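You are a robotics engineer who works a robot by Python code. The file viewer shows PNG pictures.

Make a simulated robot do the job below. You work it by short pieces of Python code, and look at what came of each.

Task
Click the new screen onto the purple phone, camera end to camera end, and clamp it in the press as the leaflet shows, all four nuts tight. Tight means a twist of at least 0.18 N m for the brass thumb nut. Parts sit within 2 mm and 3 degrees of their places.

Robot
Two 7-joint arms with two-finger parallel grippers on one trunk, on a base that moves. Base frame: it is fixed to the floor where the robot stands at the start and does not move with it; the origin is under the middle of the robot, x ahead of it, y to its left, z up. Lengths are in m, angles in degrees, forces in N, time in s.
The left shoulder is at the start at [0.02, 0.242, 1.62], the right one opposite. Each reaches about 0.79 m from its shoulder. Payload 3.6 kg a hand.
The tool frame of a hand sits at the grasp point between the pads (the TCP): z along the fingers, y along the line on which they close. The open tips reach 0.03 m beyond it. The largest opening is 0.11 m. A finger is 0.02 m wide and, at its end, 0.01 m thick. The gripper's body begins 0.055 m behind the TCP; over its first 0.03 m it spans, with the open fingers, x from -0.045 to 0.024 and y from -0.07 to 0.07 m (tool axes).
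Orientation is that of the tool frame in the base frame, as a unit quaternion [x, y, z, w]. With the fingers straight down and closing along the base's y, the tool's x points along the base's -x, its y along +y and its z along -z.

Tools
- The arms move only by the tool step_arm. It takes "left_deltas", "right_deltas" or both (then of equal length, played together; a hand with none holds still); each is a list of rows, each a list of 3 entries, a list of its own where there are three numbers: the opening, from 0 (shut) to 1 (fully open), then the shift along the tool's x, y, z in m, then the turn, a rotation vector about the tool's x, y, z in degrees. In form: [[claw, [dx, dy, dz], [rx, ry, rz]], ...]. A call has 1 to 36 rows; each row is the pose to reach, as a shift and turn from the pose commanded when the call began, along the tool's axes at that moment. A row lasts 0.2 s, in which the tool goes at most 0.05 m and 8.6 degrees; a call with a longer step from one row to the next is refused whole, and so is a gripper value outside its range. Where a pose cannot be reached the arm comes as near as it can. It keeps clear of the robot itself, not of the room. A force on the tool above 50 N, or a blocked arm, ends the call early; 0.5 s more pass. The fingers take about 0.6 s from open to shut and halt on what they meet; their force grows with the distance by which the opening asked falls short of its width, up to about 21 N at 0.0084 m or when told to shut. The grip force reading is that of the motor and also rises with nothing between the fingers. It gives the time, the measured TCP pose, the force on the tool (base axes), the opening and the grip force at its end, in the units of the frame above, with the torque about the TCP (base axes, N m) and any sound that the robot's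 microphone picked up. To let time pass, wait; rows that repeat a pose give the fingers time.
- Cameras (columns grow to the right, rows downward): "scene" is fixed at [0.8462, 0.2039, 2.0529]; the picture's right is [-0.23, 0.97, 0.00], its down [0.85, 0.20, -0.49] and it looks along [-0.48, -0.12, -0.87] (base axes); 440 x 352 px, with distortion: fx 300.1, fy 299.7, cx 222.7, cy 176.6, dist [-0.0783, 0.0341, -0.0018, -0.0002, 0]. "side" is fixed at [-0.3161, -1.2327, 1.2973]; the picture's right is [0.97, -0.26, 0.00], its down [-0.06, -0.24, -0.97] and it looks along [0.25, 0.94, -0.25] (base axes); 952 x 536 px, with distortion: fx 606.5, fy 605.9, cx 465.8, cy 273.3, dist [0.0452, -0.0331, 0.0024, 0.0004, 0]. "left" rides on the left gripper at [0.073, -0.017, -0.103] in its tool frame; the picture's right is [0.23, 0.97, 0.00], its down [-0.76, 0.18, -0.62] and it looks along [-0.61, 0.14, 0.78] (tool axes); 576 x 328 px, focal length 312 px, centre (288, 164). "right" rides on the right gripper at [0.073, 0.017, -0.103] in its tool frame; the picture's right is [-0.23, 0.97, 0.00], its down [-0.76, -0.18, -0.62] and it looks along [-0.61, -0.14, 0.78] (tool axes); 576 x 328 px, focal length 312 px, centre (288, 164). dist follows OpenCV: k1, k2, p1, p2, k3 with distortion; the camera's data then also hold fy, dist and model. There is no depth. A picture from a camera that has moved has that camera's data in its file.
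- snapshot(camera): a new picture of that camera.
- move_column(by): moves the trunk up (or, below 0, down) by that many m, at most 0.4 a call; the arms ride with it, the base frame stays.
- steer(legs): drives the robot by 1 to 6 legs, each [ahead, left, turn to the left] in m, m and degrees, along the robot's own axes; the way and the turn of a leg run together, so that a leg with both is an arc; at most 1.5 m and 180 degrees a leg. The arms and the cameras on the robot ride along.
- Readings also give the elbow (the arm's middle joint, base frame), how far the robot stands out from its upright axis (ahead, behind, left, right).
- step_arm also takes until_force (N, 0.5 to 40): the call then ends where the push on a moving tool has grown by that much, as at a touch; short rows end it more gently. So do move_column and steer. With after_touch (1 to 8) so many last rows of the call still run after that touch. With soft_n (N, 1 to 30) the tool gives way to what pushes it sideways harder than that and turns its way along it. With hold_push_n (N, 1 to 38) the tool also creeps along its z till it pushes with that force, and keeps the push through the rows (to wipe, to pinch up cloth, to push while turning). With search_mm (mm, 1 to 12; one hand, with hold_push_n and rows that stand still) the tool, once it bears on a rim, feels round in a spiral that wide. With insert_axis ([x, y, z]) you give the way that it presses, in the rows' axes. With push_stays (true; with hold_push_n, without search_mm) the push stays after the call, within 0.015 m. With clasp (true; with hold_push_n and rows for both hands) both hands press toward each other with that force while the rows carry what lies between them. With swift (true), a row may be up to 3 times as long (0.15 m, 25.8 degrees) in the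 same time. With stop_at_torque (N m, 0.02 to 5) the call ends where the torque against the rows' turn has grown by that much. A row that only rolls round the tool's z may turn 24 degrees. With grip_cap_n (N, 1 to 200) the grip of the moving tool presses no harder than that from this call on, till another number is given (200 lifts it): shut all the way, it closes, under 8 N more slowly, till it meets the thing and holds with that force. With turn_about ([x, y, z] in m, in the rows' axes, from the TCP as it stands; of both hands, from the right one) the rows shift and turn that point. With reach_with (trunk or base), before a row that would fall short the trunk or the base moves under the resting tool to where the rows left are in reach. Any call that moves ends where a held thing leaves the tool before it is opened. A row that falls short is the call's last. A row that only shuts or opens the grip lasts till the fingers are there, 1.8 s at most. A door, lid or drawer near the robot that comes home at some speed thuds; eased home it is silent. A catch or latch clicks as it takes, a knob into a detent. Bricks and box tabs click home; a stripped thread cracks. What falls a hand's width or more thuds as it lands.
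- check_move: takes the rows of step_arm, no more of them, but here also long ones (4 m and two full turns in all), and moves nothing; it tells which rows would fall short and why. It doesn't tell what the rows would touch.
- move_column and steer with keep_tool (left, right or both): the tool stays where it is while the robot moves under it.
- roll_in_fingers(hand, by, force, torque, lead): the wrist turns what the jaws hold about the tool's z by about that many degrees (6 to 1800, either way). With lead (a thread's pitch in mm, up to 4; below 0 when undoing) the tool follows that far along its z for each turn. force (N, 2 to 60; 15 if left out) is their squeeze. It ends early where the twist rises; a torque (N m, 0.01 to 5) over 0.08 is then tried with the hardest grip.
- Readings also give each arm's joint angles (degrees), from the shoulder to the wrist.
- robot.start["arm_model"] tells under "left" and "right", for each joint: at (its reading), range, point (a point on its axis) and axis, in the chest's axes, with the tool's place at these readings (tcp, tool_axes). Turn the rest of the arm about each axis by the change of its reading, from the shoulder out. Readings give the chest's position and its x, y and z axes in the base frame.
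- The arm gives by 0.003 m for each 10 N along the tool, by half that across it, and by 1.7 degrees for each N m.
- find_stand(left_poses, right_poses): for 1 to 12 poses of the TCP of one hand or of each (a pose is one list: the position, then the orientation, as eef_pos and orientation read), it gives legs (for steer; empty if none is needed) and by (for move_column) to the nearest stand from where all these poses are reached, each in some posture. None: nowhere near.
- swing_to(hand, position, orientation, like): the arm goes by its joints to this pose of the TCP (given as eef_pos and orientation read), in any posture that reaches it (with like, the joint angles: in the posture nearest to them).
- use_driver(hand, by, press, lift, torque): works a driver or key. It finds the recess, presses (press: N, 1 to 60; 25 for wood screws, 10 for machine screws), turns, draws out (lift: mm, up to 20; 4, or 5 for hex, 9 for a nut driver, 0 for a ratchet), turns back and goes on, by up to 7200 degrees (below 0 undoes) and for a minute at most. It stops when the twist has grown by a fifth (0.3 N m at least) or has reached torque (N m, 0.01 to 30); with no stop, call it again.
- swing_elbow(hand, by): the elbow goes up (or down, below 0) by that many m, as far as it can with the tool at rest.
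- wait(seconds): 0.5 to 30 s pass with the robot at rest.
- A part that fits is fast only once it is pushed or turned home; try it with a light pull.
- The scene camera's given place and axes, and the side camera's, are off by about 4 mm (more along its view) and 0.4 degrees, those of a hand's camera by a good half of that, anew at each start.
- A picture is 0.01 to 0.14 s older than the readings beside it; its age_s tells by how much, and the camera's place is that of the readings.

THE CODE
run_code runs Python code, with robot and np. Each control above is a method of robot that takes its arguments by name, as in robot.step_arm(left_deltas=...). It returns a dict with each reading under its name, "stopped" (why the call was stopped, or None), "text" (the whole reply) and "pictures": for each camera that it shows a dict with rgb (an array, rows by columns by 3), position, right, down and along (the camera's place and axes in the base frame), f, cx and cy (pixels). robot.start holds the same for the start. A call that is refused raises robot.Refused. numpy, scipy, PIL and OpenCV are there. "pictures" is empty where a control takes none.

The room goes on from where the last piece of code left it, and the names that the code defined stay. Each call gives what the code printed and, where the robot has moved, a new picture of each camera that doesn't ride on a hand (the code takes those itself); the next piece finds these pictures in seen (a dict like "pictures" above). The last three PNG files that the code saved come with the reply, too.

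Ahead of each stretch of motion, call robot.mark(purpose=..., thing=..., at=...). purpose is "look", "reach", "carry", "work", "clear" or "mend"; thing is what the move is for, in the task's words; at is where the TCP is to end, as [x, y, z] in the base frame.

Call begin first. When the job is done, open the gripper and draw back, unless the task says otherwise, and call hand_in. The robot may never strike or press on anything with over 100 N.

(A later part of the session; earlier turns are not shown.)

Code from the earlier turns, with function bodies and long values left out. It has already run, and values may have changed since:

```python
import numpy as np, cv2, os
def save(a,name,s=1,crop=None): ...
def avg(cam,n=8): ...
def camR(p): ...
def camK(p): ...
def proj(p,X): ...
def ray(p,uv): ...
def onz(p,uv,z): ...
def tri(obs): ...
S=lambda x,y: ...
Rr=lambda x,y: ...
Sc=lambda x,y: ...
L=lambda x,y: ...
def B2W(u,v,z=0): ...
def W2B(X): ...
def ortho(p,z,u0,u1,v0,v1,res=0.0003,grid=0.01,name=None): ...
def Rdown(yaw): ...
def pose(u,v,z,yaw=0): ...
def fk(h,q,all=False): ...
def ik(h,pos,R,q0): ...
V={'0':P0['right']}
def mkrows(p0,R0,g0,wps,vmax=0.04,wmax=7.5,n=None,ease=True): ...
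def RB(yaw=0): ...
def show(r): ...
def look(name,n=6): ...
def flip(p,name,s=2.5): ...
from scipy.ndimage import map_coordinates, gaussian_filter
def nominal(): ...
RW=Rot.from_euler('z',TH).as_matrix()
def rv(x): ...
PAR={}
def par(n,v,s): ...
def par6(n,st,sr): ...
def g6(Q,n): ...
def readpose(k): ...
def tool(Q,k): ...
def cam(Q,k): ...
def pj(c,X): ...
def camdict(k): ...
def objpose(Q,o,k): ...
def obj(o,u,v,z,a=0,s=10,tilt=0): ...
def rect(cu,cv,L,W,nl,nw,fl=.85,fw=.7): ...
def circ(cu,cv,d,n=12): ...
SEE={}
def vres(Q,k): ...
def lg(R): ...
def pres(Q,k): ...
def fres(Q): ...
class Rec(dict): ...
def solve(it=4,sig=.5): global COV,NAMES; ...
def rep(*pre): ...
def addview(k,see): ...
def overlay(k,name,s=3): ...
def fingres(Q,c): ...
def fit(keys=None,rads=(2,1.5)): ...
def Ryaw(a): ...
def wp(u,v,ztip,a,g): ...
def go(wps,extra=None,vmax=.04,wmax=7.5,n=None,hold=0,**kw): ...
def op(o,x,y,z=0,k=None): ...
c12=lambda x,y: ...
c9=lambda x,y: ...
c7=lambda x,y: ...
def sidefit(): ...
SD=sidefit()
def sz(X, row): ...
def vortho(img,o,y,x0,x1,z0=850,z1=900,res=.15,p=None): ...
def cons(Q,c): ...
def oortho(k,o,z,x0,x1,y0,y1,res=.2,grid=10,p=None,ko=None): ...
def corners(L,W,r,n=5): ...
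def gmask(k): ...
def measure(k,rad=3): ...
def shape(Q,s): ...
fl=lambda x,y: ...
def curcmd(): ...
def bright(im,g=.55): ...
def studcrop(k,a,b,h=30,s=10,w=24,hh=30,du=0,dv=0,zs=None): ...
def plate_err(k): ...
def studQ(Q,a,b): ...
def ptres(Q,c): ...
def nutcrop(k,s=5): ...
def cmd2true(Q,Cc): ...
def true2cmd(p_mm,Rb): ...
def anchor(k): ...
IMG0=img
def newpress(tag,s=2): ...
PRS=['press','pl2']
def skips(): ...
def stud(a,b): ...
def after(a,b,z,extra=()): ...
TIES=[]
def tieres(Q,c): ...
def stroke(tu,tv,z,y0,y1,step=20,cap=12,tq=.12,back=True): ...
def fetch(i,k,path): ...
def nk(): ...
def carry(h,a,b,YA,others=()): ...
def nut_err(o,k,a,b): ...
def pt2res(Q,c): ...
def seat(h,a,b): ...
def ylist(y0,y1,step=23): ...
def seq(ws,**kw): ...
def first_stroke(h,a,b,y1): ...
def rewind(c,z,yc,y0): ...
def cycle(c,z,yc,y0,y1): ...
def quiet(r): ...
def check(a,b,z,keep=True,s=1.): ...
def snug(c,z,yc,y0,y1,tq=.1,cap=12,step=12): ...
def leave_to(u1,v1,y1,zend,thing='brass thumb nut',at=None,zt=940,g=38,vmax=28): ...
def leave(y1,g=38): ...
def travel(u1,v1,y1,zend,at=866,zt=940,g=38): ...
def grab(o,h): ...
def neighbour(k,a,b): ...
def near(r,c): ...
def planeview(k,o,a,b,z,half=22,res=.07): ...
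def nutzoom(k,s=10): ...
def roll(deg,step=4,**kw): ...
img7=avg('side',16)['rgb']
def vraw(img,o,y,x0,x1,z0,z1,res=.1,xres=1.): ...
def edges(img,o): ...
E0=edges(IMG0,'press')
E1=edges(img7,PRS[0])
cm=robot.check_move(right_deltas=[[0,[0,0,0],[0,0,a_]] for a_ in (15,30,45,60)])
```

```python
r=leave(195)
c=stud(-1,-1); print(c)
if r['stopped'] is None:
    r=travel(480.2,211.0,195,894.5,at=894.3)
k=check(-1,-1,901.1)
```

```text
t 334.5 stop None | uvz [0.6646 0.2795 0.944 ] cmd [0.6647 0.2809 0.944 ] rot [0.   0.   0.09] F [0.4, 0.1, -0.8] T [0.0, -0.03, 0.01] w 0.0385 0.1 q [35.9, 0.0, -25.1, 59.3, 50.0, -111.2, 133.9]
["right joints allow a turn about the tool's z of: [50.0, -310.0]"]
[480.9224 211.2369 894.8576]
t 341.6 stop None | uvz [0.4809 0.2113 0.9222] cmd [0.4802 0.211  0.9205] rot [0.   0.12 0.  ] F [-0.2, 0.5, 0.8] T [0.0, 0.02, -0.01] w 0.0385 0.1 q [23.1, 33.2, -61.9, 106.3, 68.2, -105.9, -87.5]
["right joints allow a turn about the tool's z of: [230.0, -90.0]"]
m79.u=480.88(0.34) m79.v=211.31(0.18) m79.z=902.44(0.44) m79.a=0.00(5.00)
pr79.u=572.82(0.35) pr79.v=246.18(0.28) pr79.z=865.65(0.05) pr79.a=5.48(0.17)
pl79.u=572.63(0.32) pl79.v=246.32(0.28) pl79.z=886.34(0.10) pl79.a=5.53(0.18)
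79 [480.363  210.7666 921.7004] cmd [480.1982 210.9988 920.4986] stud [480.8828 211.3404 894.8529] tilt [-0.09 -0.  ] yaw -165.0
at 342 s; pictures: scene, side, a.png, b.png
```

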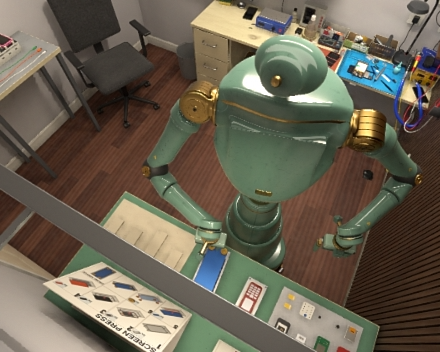

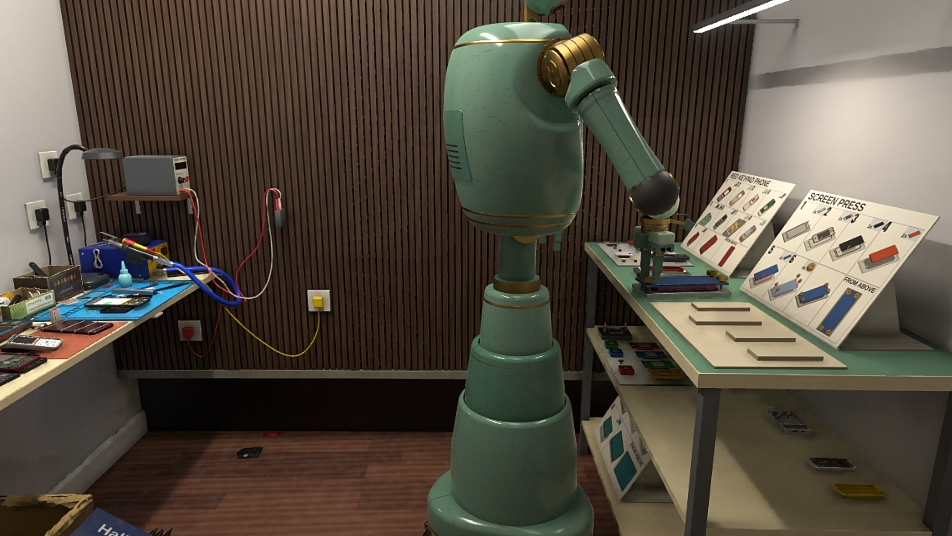

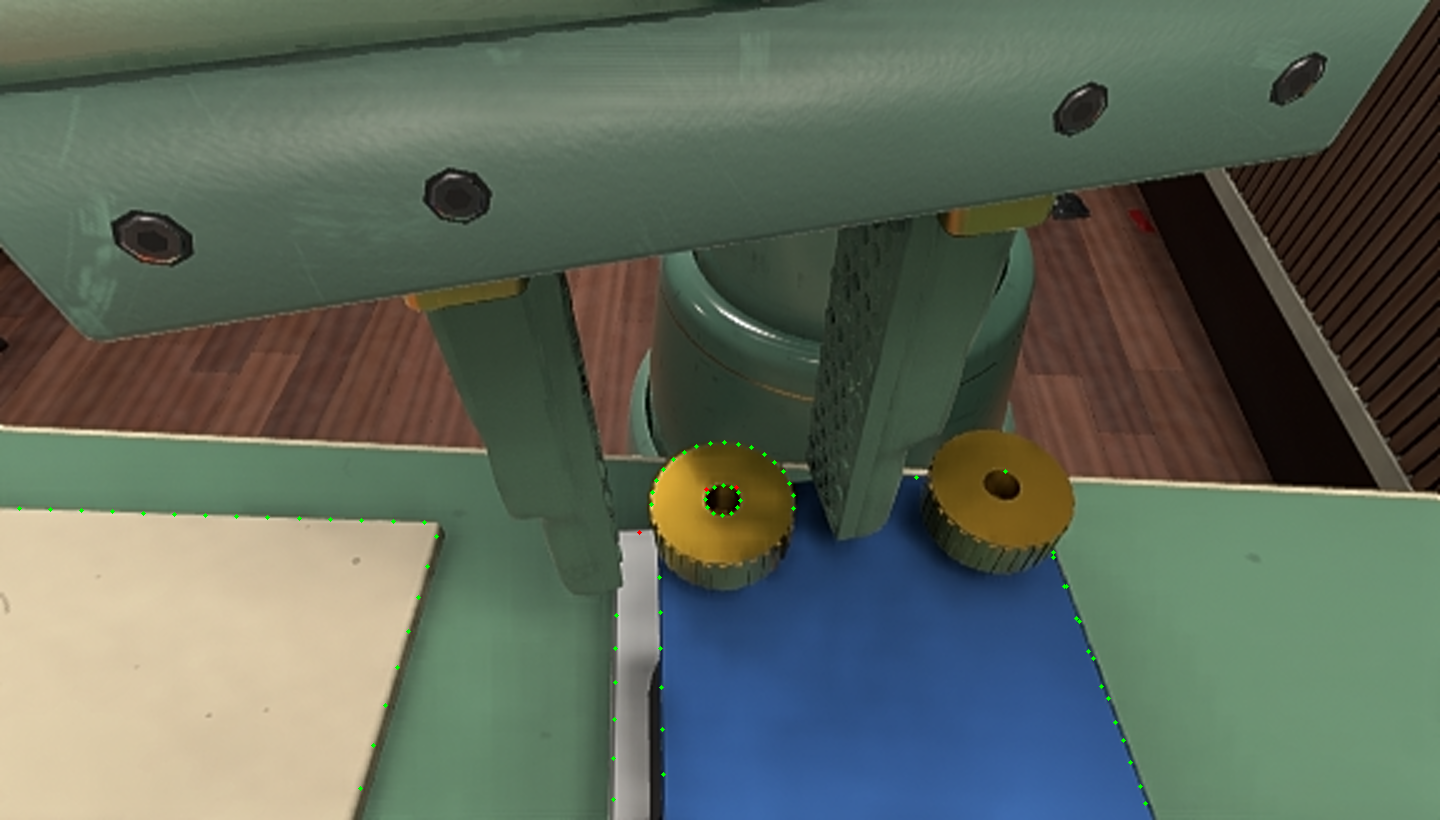

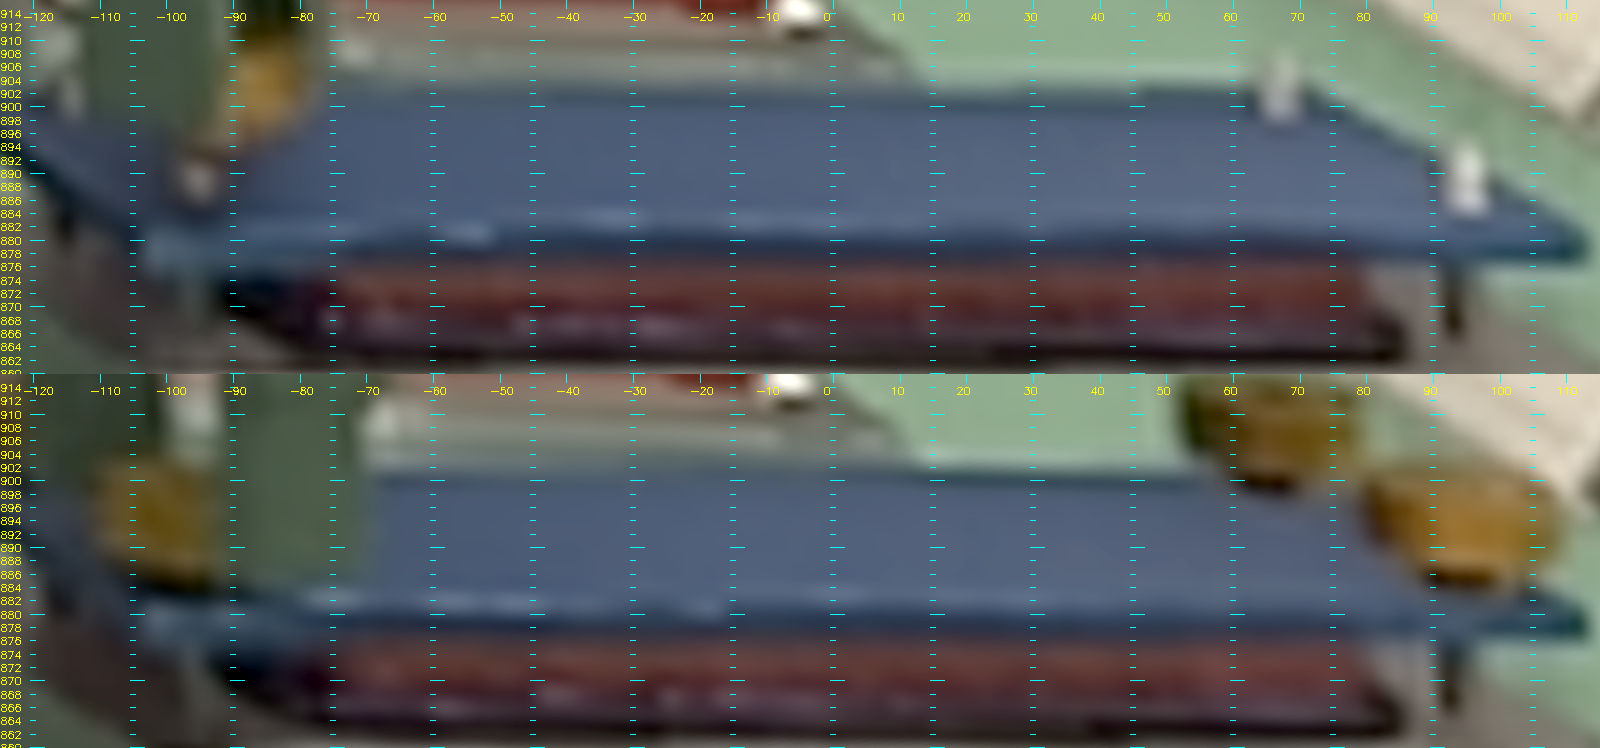

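```python
def both(k_,a,b,z=901.2):
    o='q'+k_; S_=op('pr'+k_,a*PAR['hole_u'],b*PAR['hole_v'],29.2); obj(o,S_[0],S_[1],z,0,2)
    if (o,'nut') not in SEE[k_]: SEE[k_]=SEE[k_]+[(o,'nut')]; TIES.append((o,'pr'+k_,'pl'+k_,a,b))
    return o
for k_,a,b in (('79',-1,1),('65',-1,-1),('64',-1,-1),('67',-1,-1),('76',1,-1),('78',1,-1),('73',1,-1)): both(k_,a,b)
fit(['79','65','64','67','76','78','73'],(4,2,1.5))
for k_ in ('64','65','67','79','73','76','78'): print(k_,'held',round(PAR['m'+k_+'.z'],2),'neighbour',round(PAR['q'+k_+'.z'],2))
save(np.vstack([np.hstack([planeview(k_,'pr'+k_,-1,b,901,res=.09) for k_ in ('65','66','79')]) for b in (1,-1)]),'a.png')
```

```text
64 held 901.38 neighbour 902.25
65 held 901.41 neighbour 901.75
67 held 901.54 neighbour 902.12
79 held 902.25 neighbour 901.69
73 held 901.42 neighbour 901.55
76 held 901.15 neighbour 901.29
78 held 900.83 neighbour 901.28
at 342 s; pictures: a.png
```

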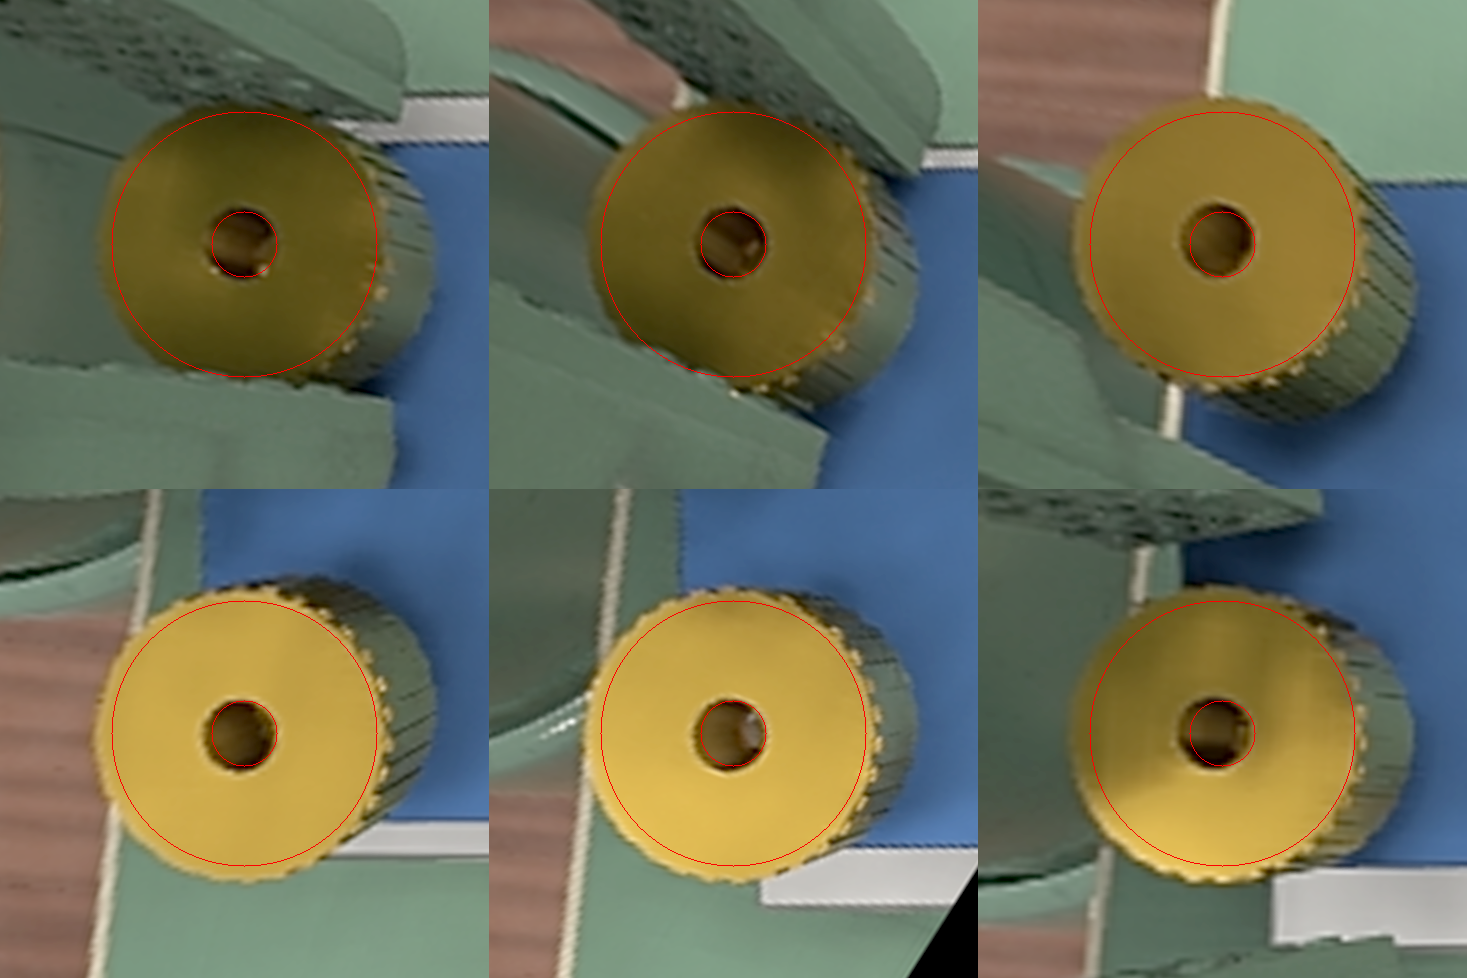

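```python
c=np.array([480.6,211.3]); z=894.0
robot.mark(purpose='work',thing='brass thumb nut',at=wp(c[0],c[1],z,150,0)[0].tolist())
r=seq([wp(c[0],c[1],z,195,32),wp(c[0],c[1],z,195,0)]+[wp(c[0],c[1],z,y,0) for y in ylist(195,155,8)])
k=check(-1,-1,902.0)
```

```text
t 344.2 stop None | uvz [0.4808 0.2118 0.9219] cmd [0.4807 0.2114 0.9197] rot [ 0.16  0.07 -0.06] F [-0.1, -1.6, 4.2] T [-0.01, 0.1, 0.01] w 0.0231 20.9 q [19.0, 31.1, -56.2, 106.2, 66.8, -109.0, -49.7]
["right joints allow a turn about the tool's z of: [180.0, -130.0]"]
m80.u=480.32(0.27) m80.v=211.36(0.23) m80.z=901.60(0.36) m80.a=-0.00(5.00)
pr80.u=572.29(0.29) pr80.v=246.19(0.32) pr80.z=865.70(0.05) pr80.a=5.47(0.17)
pl80.u=572.00(0.32) pl80.v=246.28(0.36) pl80.z=886.37(0.10) pl80.a=5.56(0.16)
80 [480.3727 211.1271 921.6452] cmd [480.6022 211.3006 919.9972] stud [480.3303 211.3788 894.9046] tilt [-0.06  0.14] yaw 155.0
at 344 s; pictures: scene, side, a.png, b.png
```

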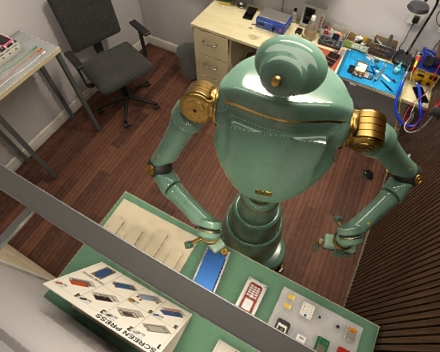

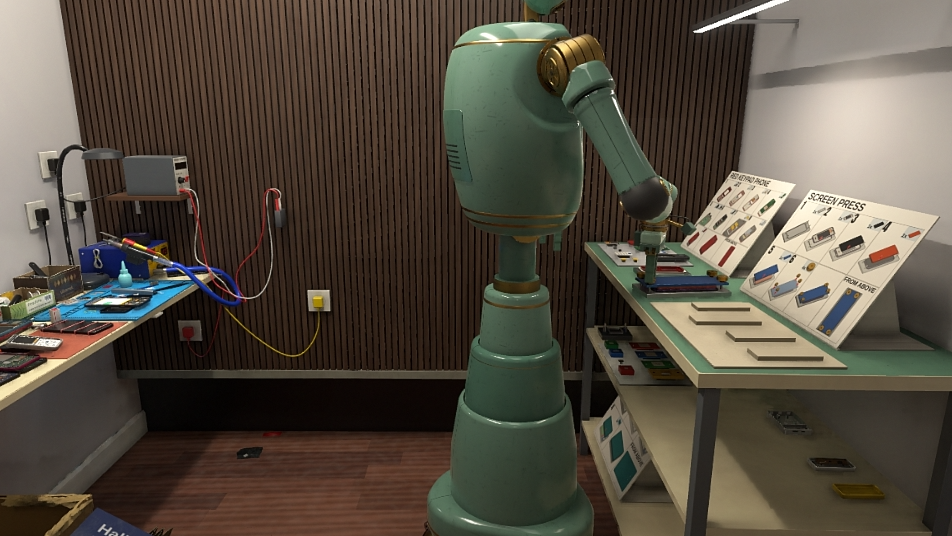

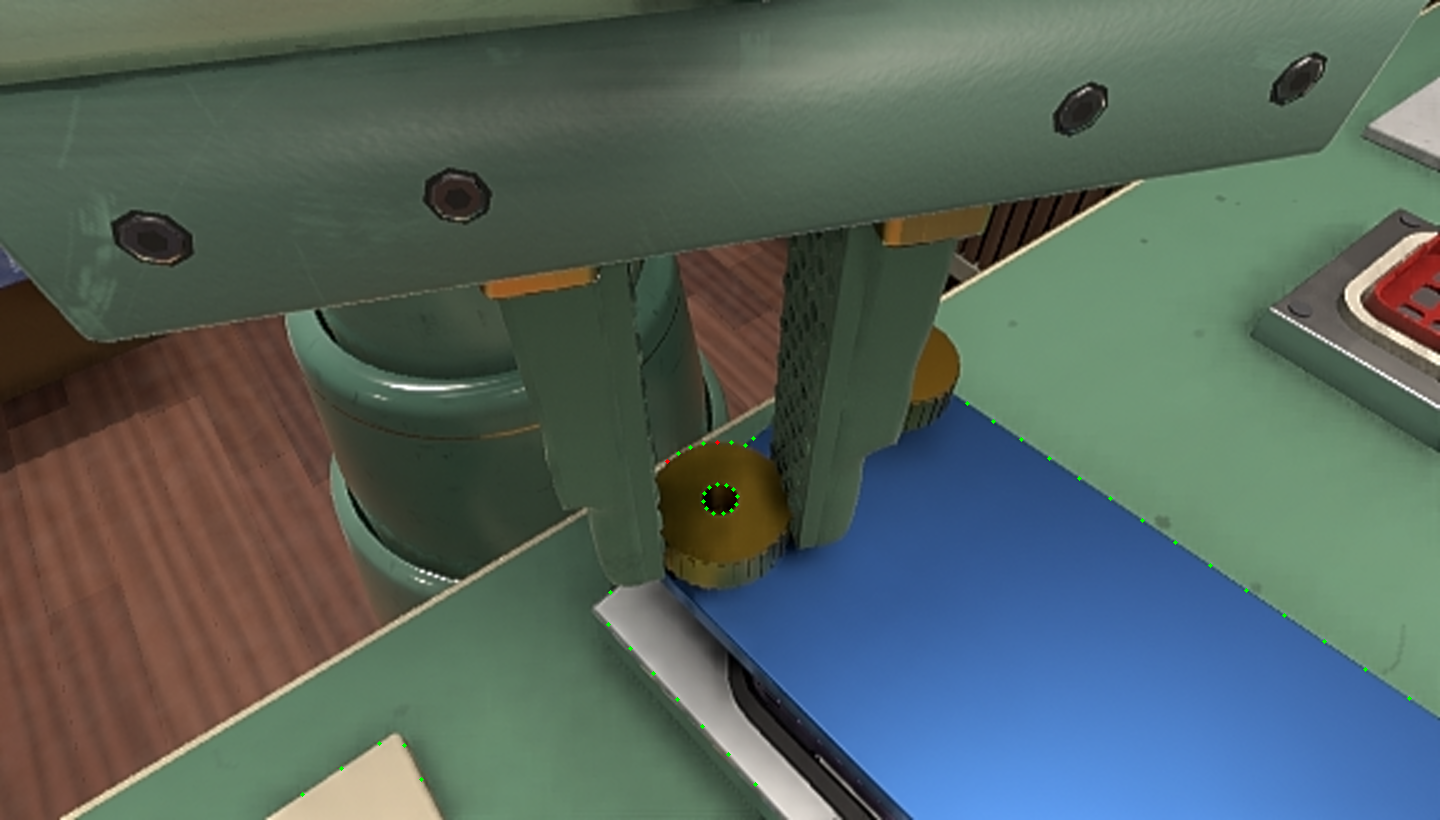

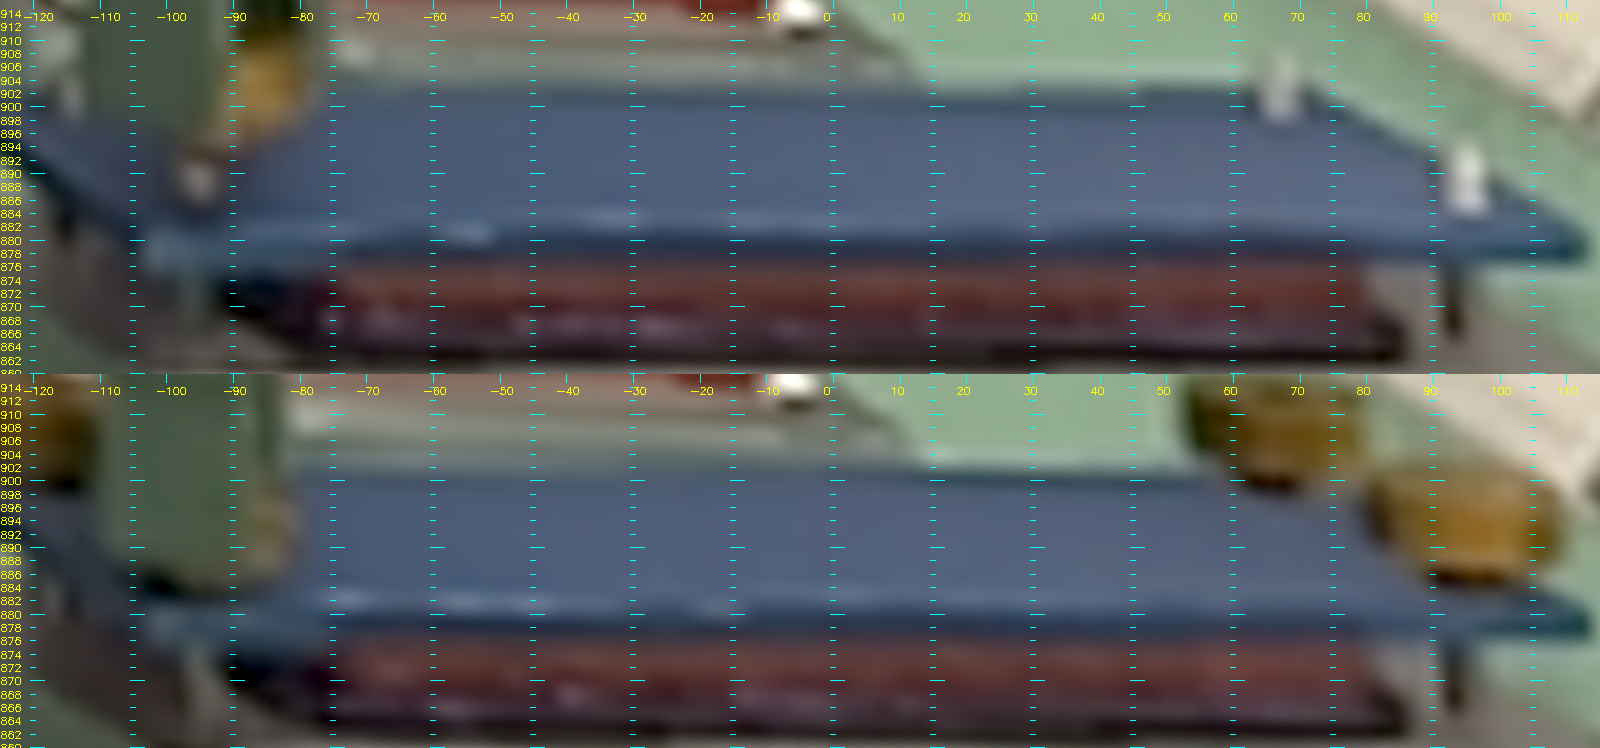

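```python
for i in range(2):
    r=roll(48,8)
    if not (r['stopped'] is None and 'heard' not in r['text'] and r['right_torque'][2]<.07): break
k=check(-1,-1,901.6)
```

```text
t 345.8 stop None | uvz [0.4817 0.211  0.9207] cmd [0.4807 0.2114 0.9197] rot [0.17 0.   0.2 ] F [-0.7, -1.2, 3.9] T [0.02, 0.02, 0.06] w 0.0233 21.5 q [12.5, 26.6, -47.1, 106.2, 64.0, -114.4, -6.0]
["right joints allow a turn about the tool's z of: [140.0, -180.0]"]
t 347.4 stop None | uvz [0.482  0.211  0.9204] cmd [0.4807 0.2114 0.9197] rot [-0.03  0.11  0.12] F [-1.3, -0.2, 2.7] T [-0.01, 0.04, 0.1] w 0.0237 20.5 q [5.4, 19.1, -36.2, 106.0, 59.0, -120.3, 35.4]
["right joints allow a turn about the tool's z of: [90.0, -230.0]"]
m81.u=480.53(0.44) m81.v=211.11(0.20) m81.z=900.97(0.31) m81.a=0.00(5.00)
pr81.u=572.69(0.43) pr81.v=245.38(0.15) pr81.z=865.72(0.05) pr81.a=5.13(0.07)
pl81.u=572.36(0.49) pl81.v=245.58(0.28) pl81.z=886.39(0.10) pl81.a=5.23(0.16)
81 [480.5901 211.2755 920.3692] cmd [480.6015 211.3015 919.9943] stud [480.5323 211.1138 894.9168] tilt [0.03 0.01] yaw 59.3
at 347 s; pictures: scene, side, a.png, b.png
```

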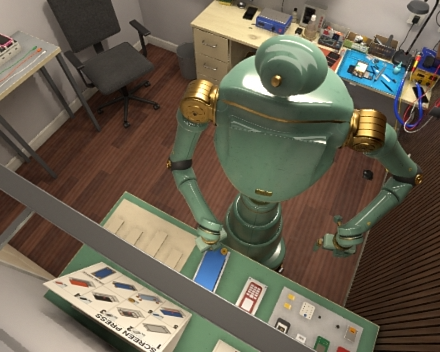

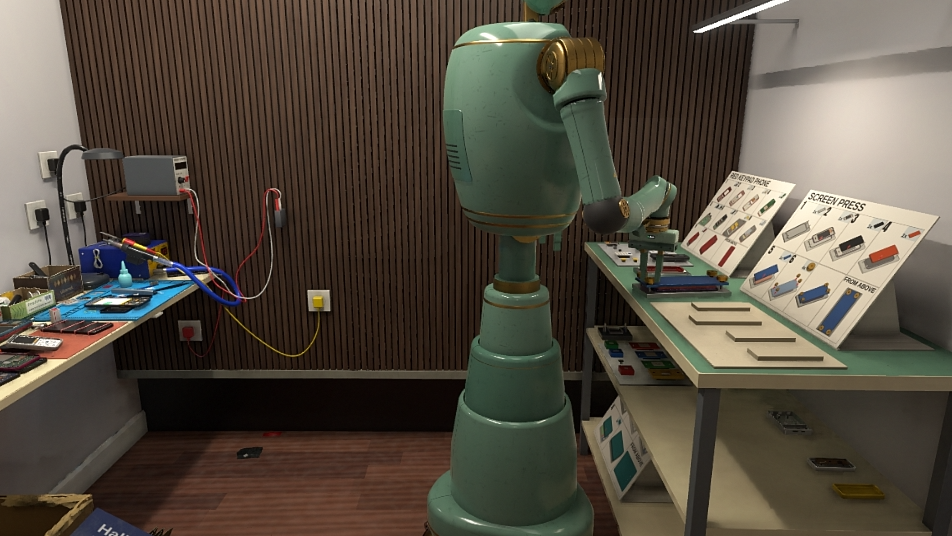

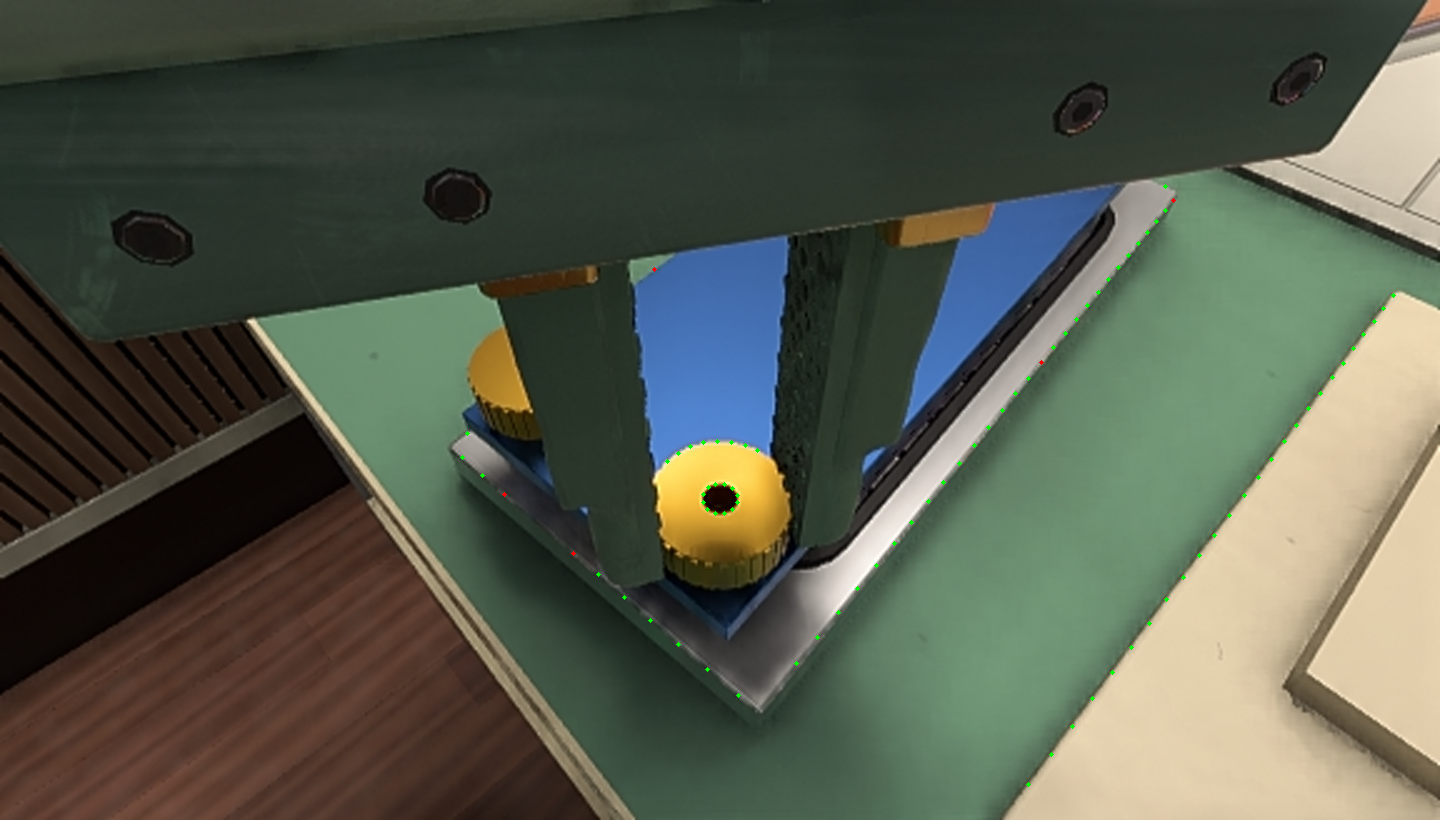

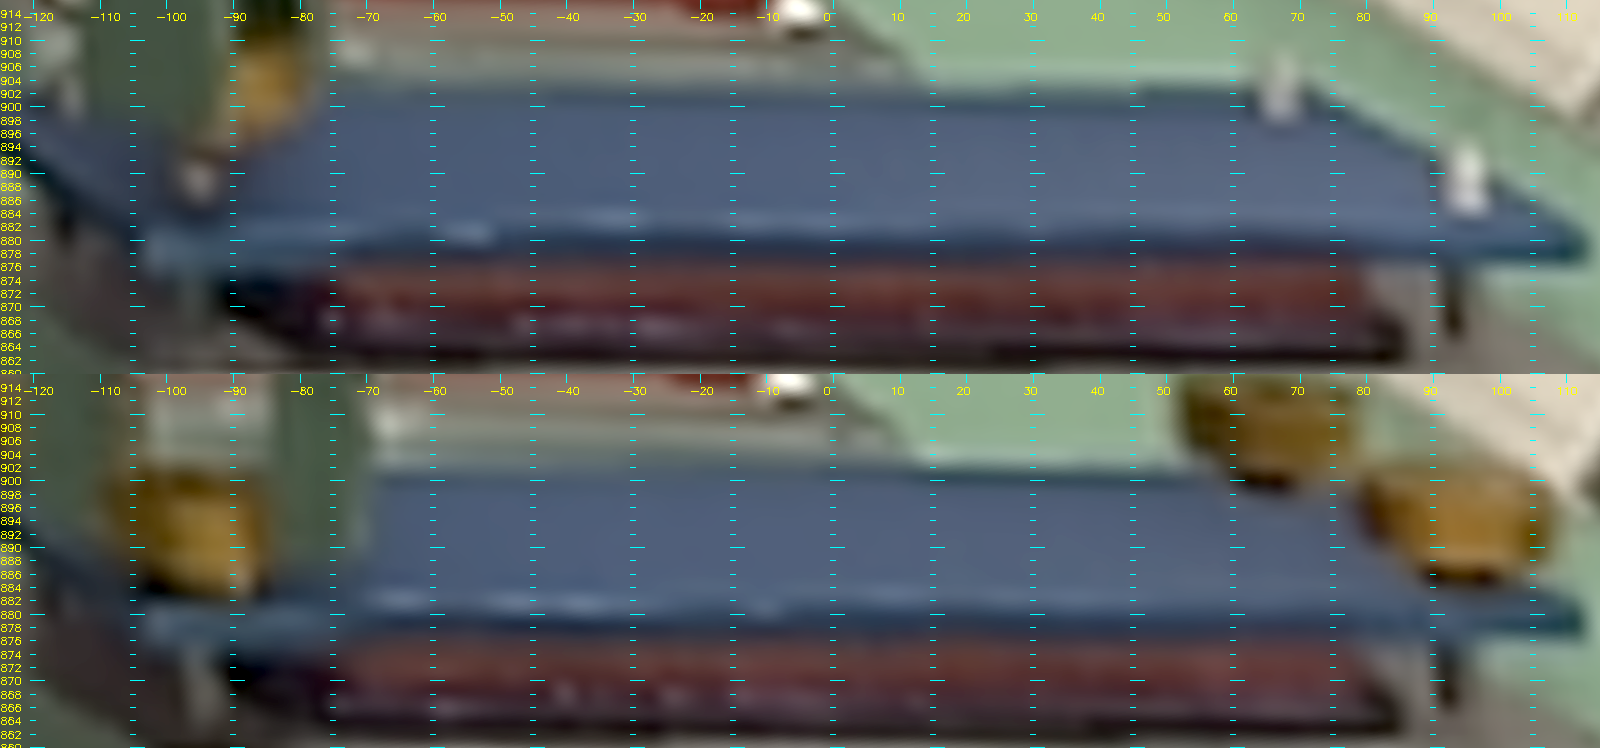

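```python
def unwrap(k_,o=None,rel='tool',a0=-70,a1=70):
    o=o or 'm'+k_; t,_=objpose(PAR,o,k_); p,R=tool(PAR,k_); cm_=cam(PAR,k_)
    y0=np.degrees(np.arctan2(R[1,0],R[0,0]))-13
    an=np.arange(a0,a1,.1)+y0; zs=np.arange(1.5,-11,-.15); A,Z=np.meshgrid(np.radians(an),zs)
    X=t+np.stack([12.9*np.cos(A),12.9*np.sin(A),Z],-1); uv=(pj(cm_,X)-.5).astype(np.float32)
    im=cv2.remap(V[k_]['rgb'],uv[...,0],uv[...,1],cv2.INTER_CUBIC).astype(np.float32)
    im=(255*np.clip(im/np.percentile(im[20:70],99),0,1)**.8).astype(np.uint8)
    cv2.putText(im,k_,(2,14),0,.5,(255,255,255),1)
    for a_ in range(a0,a1,10): cv2.line(im,(int((a_-a0)*10),im.shape[0]-6),(int((a_-a0)*10),im.shape[0]),(255,0,0),1)
    return im
save(np.vstack([unwrap(k_) for k_ in ('72','73','74','75','76','77','78','79','80','81')]),'a.png')
```

```text
at 347 s; pictures: a.png
```

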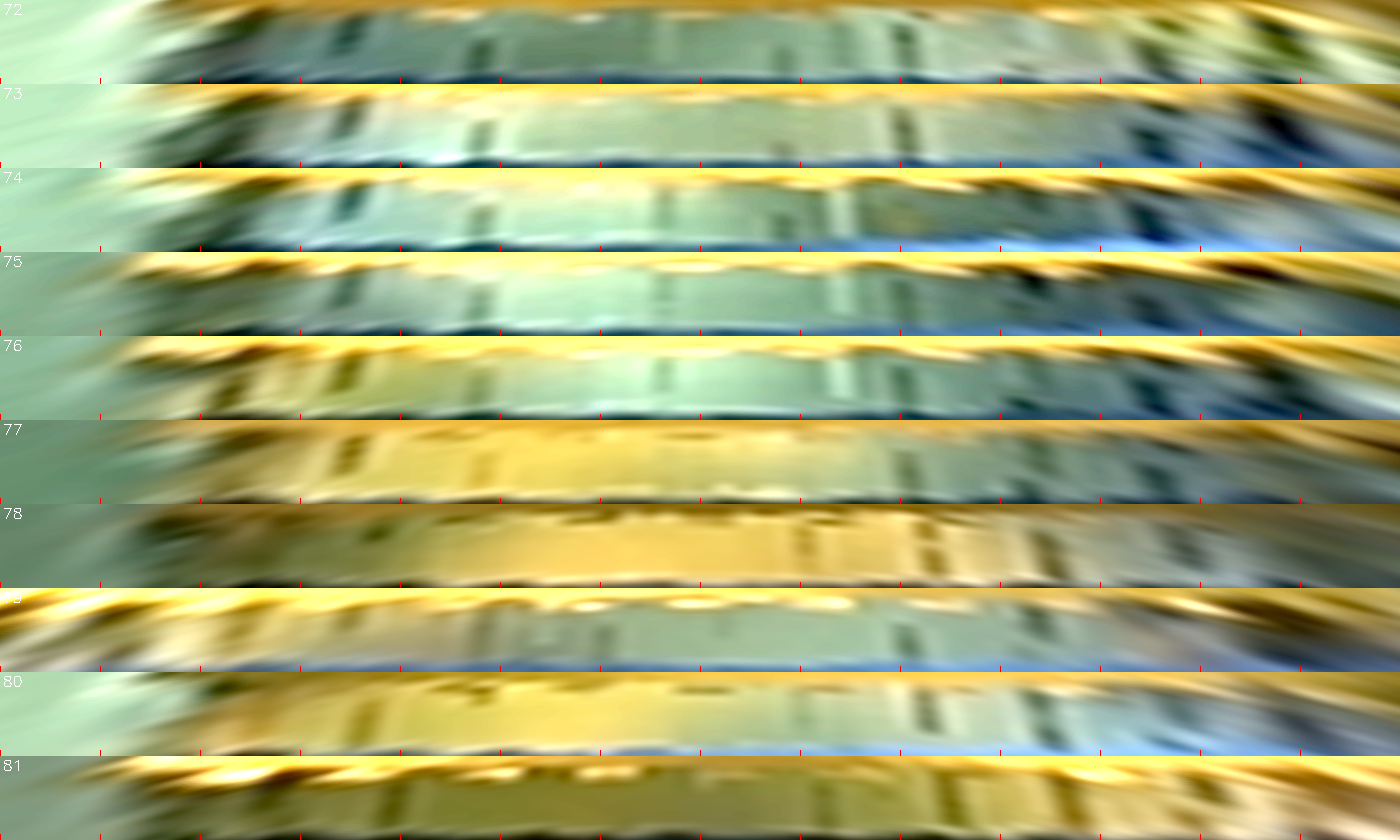

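```python
r=roll(6,1.5)
k=check(-1,-1,901.2)
save(np.vstack([unwrap(k_) for k_ in ('79','80','81',k)]),'b.png')
```

```text
t 348.4 stop None | uvz [0.4819 0.2111 0.9203] cmd [0.4807 0.2114 0.9197] rot [ 0.01 -0.    0.21] F [-0.1, -0.1, 3.4] T [0.03, 0.06, 0.13] w 0.0237 20.9 q [4.6, 18.0, -34.8, 106.0, 58.2, -121.1, 40.5]
["right joints allow a turn about the tool's z of: [80.0, -230.0]"]
m82.u=481.16(0.44) m82.v=211.18(0.20) m82.z=901.03(0.31) m82.a=0.00(5.00)
pr82.u=573.31(0.44) pr82.v=245.37(0.16) pr82.z=865.72(0.05) pr82.a=5.07(0.07)
pl82.u=572.96(0.49) pl82.v=245.53(0.28) pl82.z=886.39(0.10) pl82.a=5.15(0.15)
82 [481.2476 211.3558 920.3813] cmd [480.5985 211.3011 919.9957] stud [481.1267 211.201  894.9249] tilt [ 0.05 -0.04] yaw 53.2
at 348 s; pictures: scene, side, a.png, b.png
```

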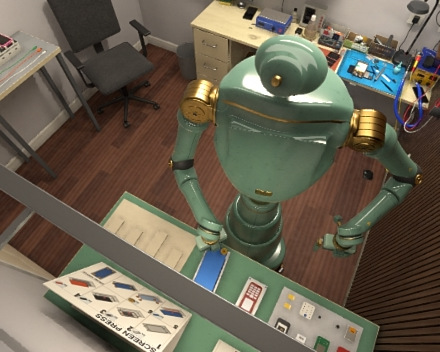

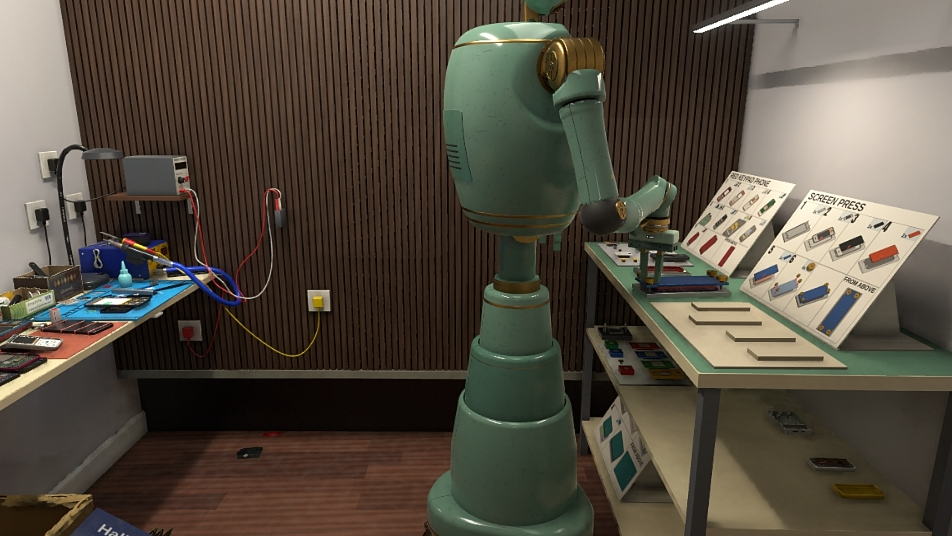

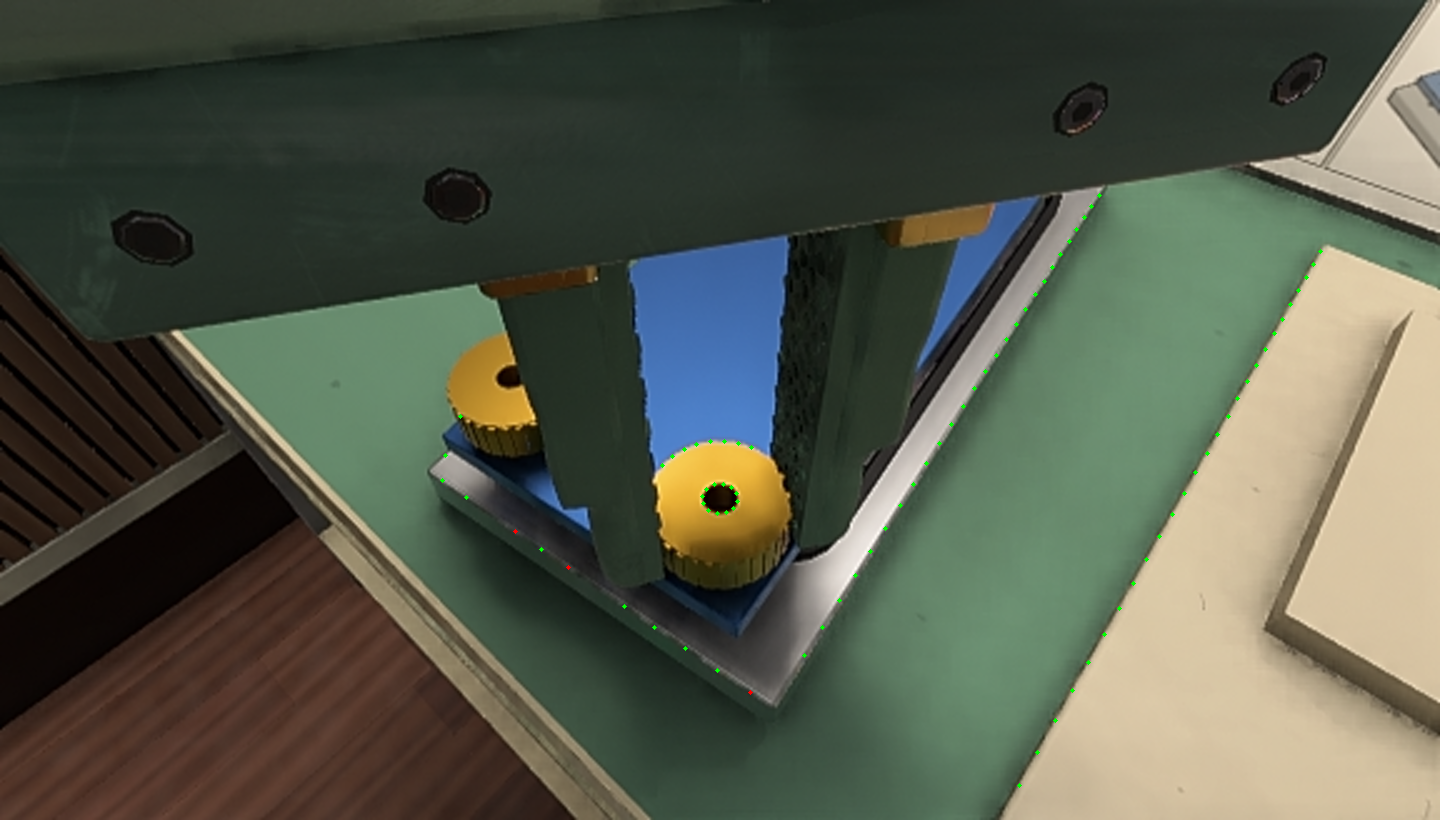

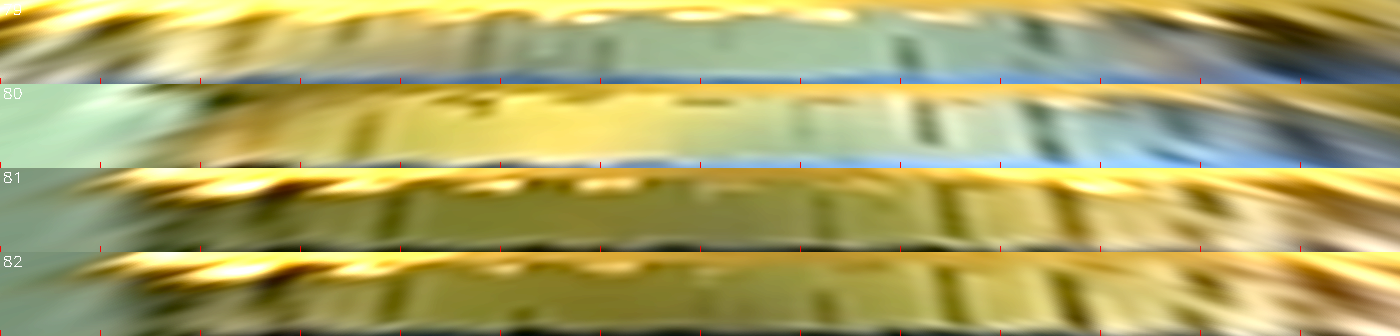

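```python
c=np.array([480.6,211.3]); z=894.0
robot.mark(purpose='work',thing='brass thumb nut',at=wp(c[0],c[1],z,200,0)[0].tolist())
r=seq(rewind(c,z,53,237)+[wp(c[0],c[1],z,y,0) for y in ylist(237,197,6.7)])
k=check(-1,-1,901.0)
print({x:round(PAR[x],2) for x in PAR if x.endswith('.z') and not x.startswith(('m','pr','pl','q','v','E')) or x in('mat.z','press.z','plate.z','pl2.z')})
```

```text
t 353.1 stop None | uvz [0.4796 0.2114 0.9195] cmd [0.4807 0.2114 0.9197] rot [-0.1  -0.    0.75] F [-0.6, -0.2, 1.3] T [0.03, -0.01, 0.26] w 0.0243 21.1 q [24.5, 33.6, -64.0, 105.8, 68.0, -104.4, -89.6]
["right joints allow a turn about the tool's z of: [230.0, -90.0]"]
m83.u=481.03(0.38) m83.v=211.28(0.19) m83.z=902.83(0.52) m83.a=-0.02(5.00)
pr83.u=573.08(0.38) pr83.v=245.90(0.29) pr83.z=865.74(0.05) pr83.a=5.30(0.18)
pl83.u=572.94(0.32) pl83.v=245.90(0.28) pl83.z=886.35(0.10) pl83.a=5.41(0.20)
83 [479.7068 211.0192 919.493 ] cmd [480.5967 211.301  920.0016] stud [481.0344 211.3578 894.9366] tilt [ 0.13 -0.05] yaw -162.3
{'he.z': np.float64(1.13), 'phone.z': np.float64(872.88), 'screen.z': np.float64(869.55), 'plate.z': np.float64(872.84), 'pad.z': np.float64(872.84), 'mat.z': np.float64(857.71), 'press.z': np.float64(865.74), 'n1.z': np.float64(873.1), 'n2.z': np.float64(873.1), 'n3.z': np.float64(873.16), 'n4.z': np.float64(873.14), 'Hph.z': np.float64(-24.07), 'ph2.z': np.float64(871.62), 'Hsc.z': np.float64(-26.09), 'd0.z': np.float64(864.66), 'd1.z': np.float64(852.42), 'd2.z': np.float64(852.43), 'd3.z': np.float64(854.77), 'sc2.z': np.float64(874.6), 'sc3.z': np.float64(874.21), 'Hpd.z': np.float64(-23.81), 'pd2.z': np.float64(880.22), 'Hpl.z': np.float64(-21.59), 'pl2.z': np.float64(886.44), 'Hn1.z': np.float64(-18.05), 'n2b.z': np.float64(872.75), 'Hn2.z': np.float64(-19.76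), 'Hn3.z': np.float64(-18.6), 'Hn4.z': np.float64(-20.12)}
at 353 s; pictures: scene, side, a.png, b.png
```

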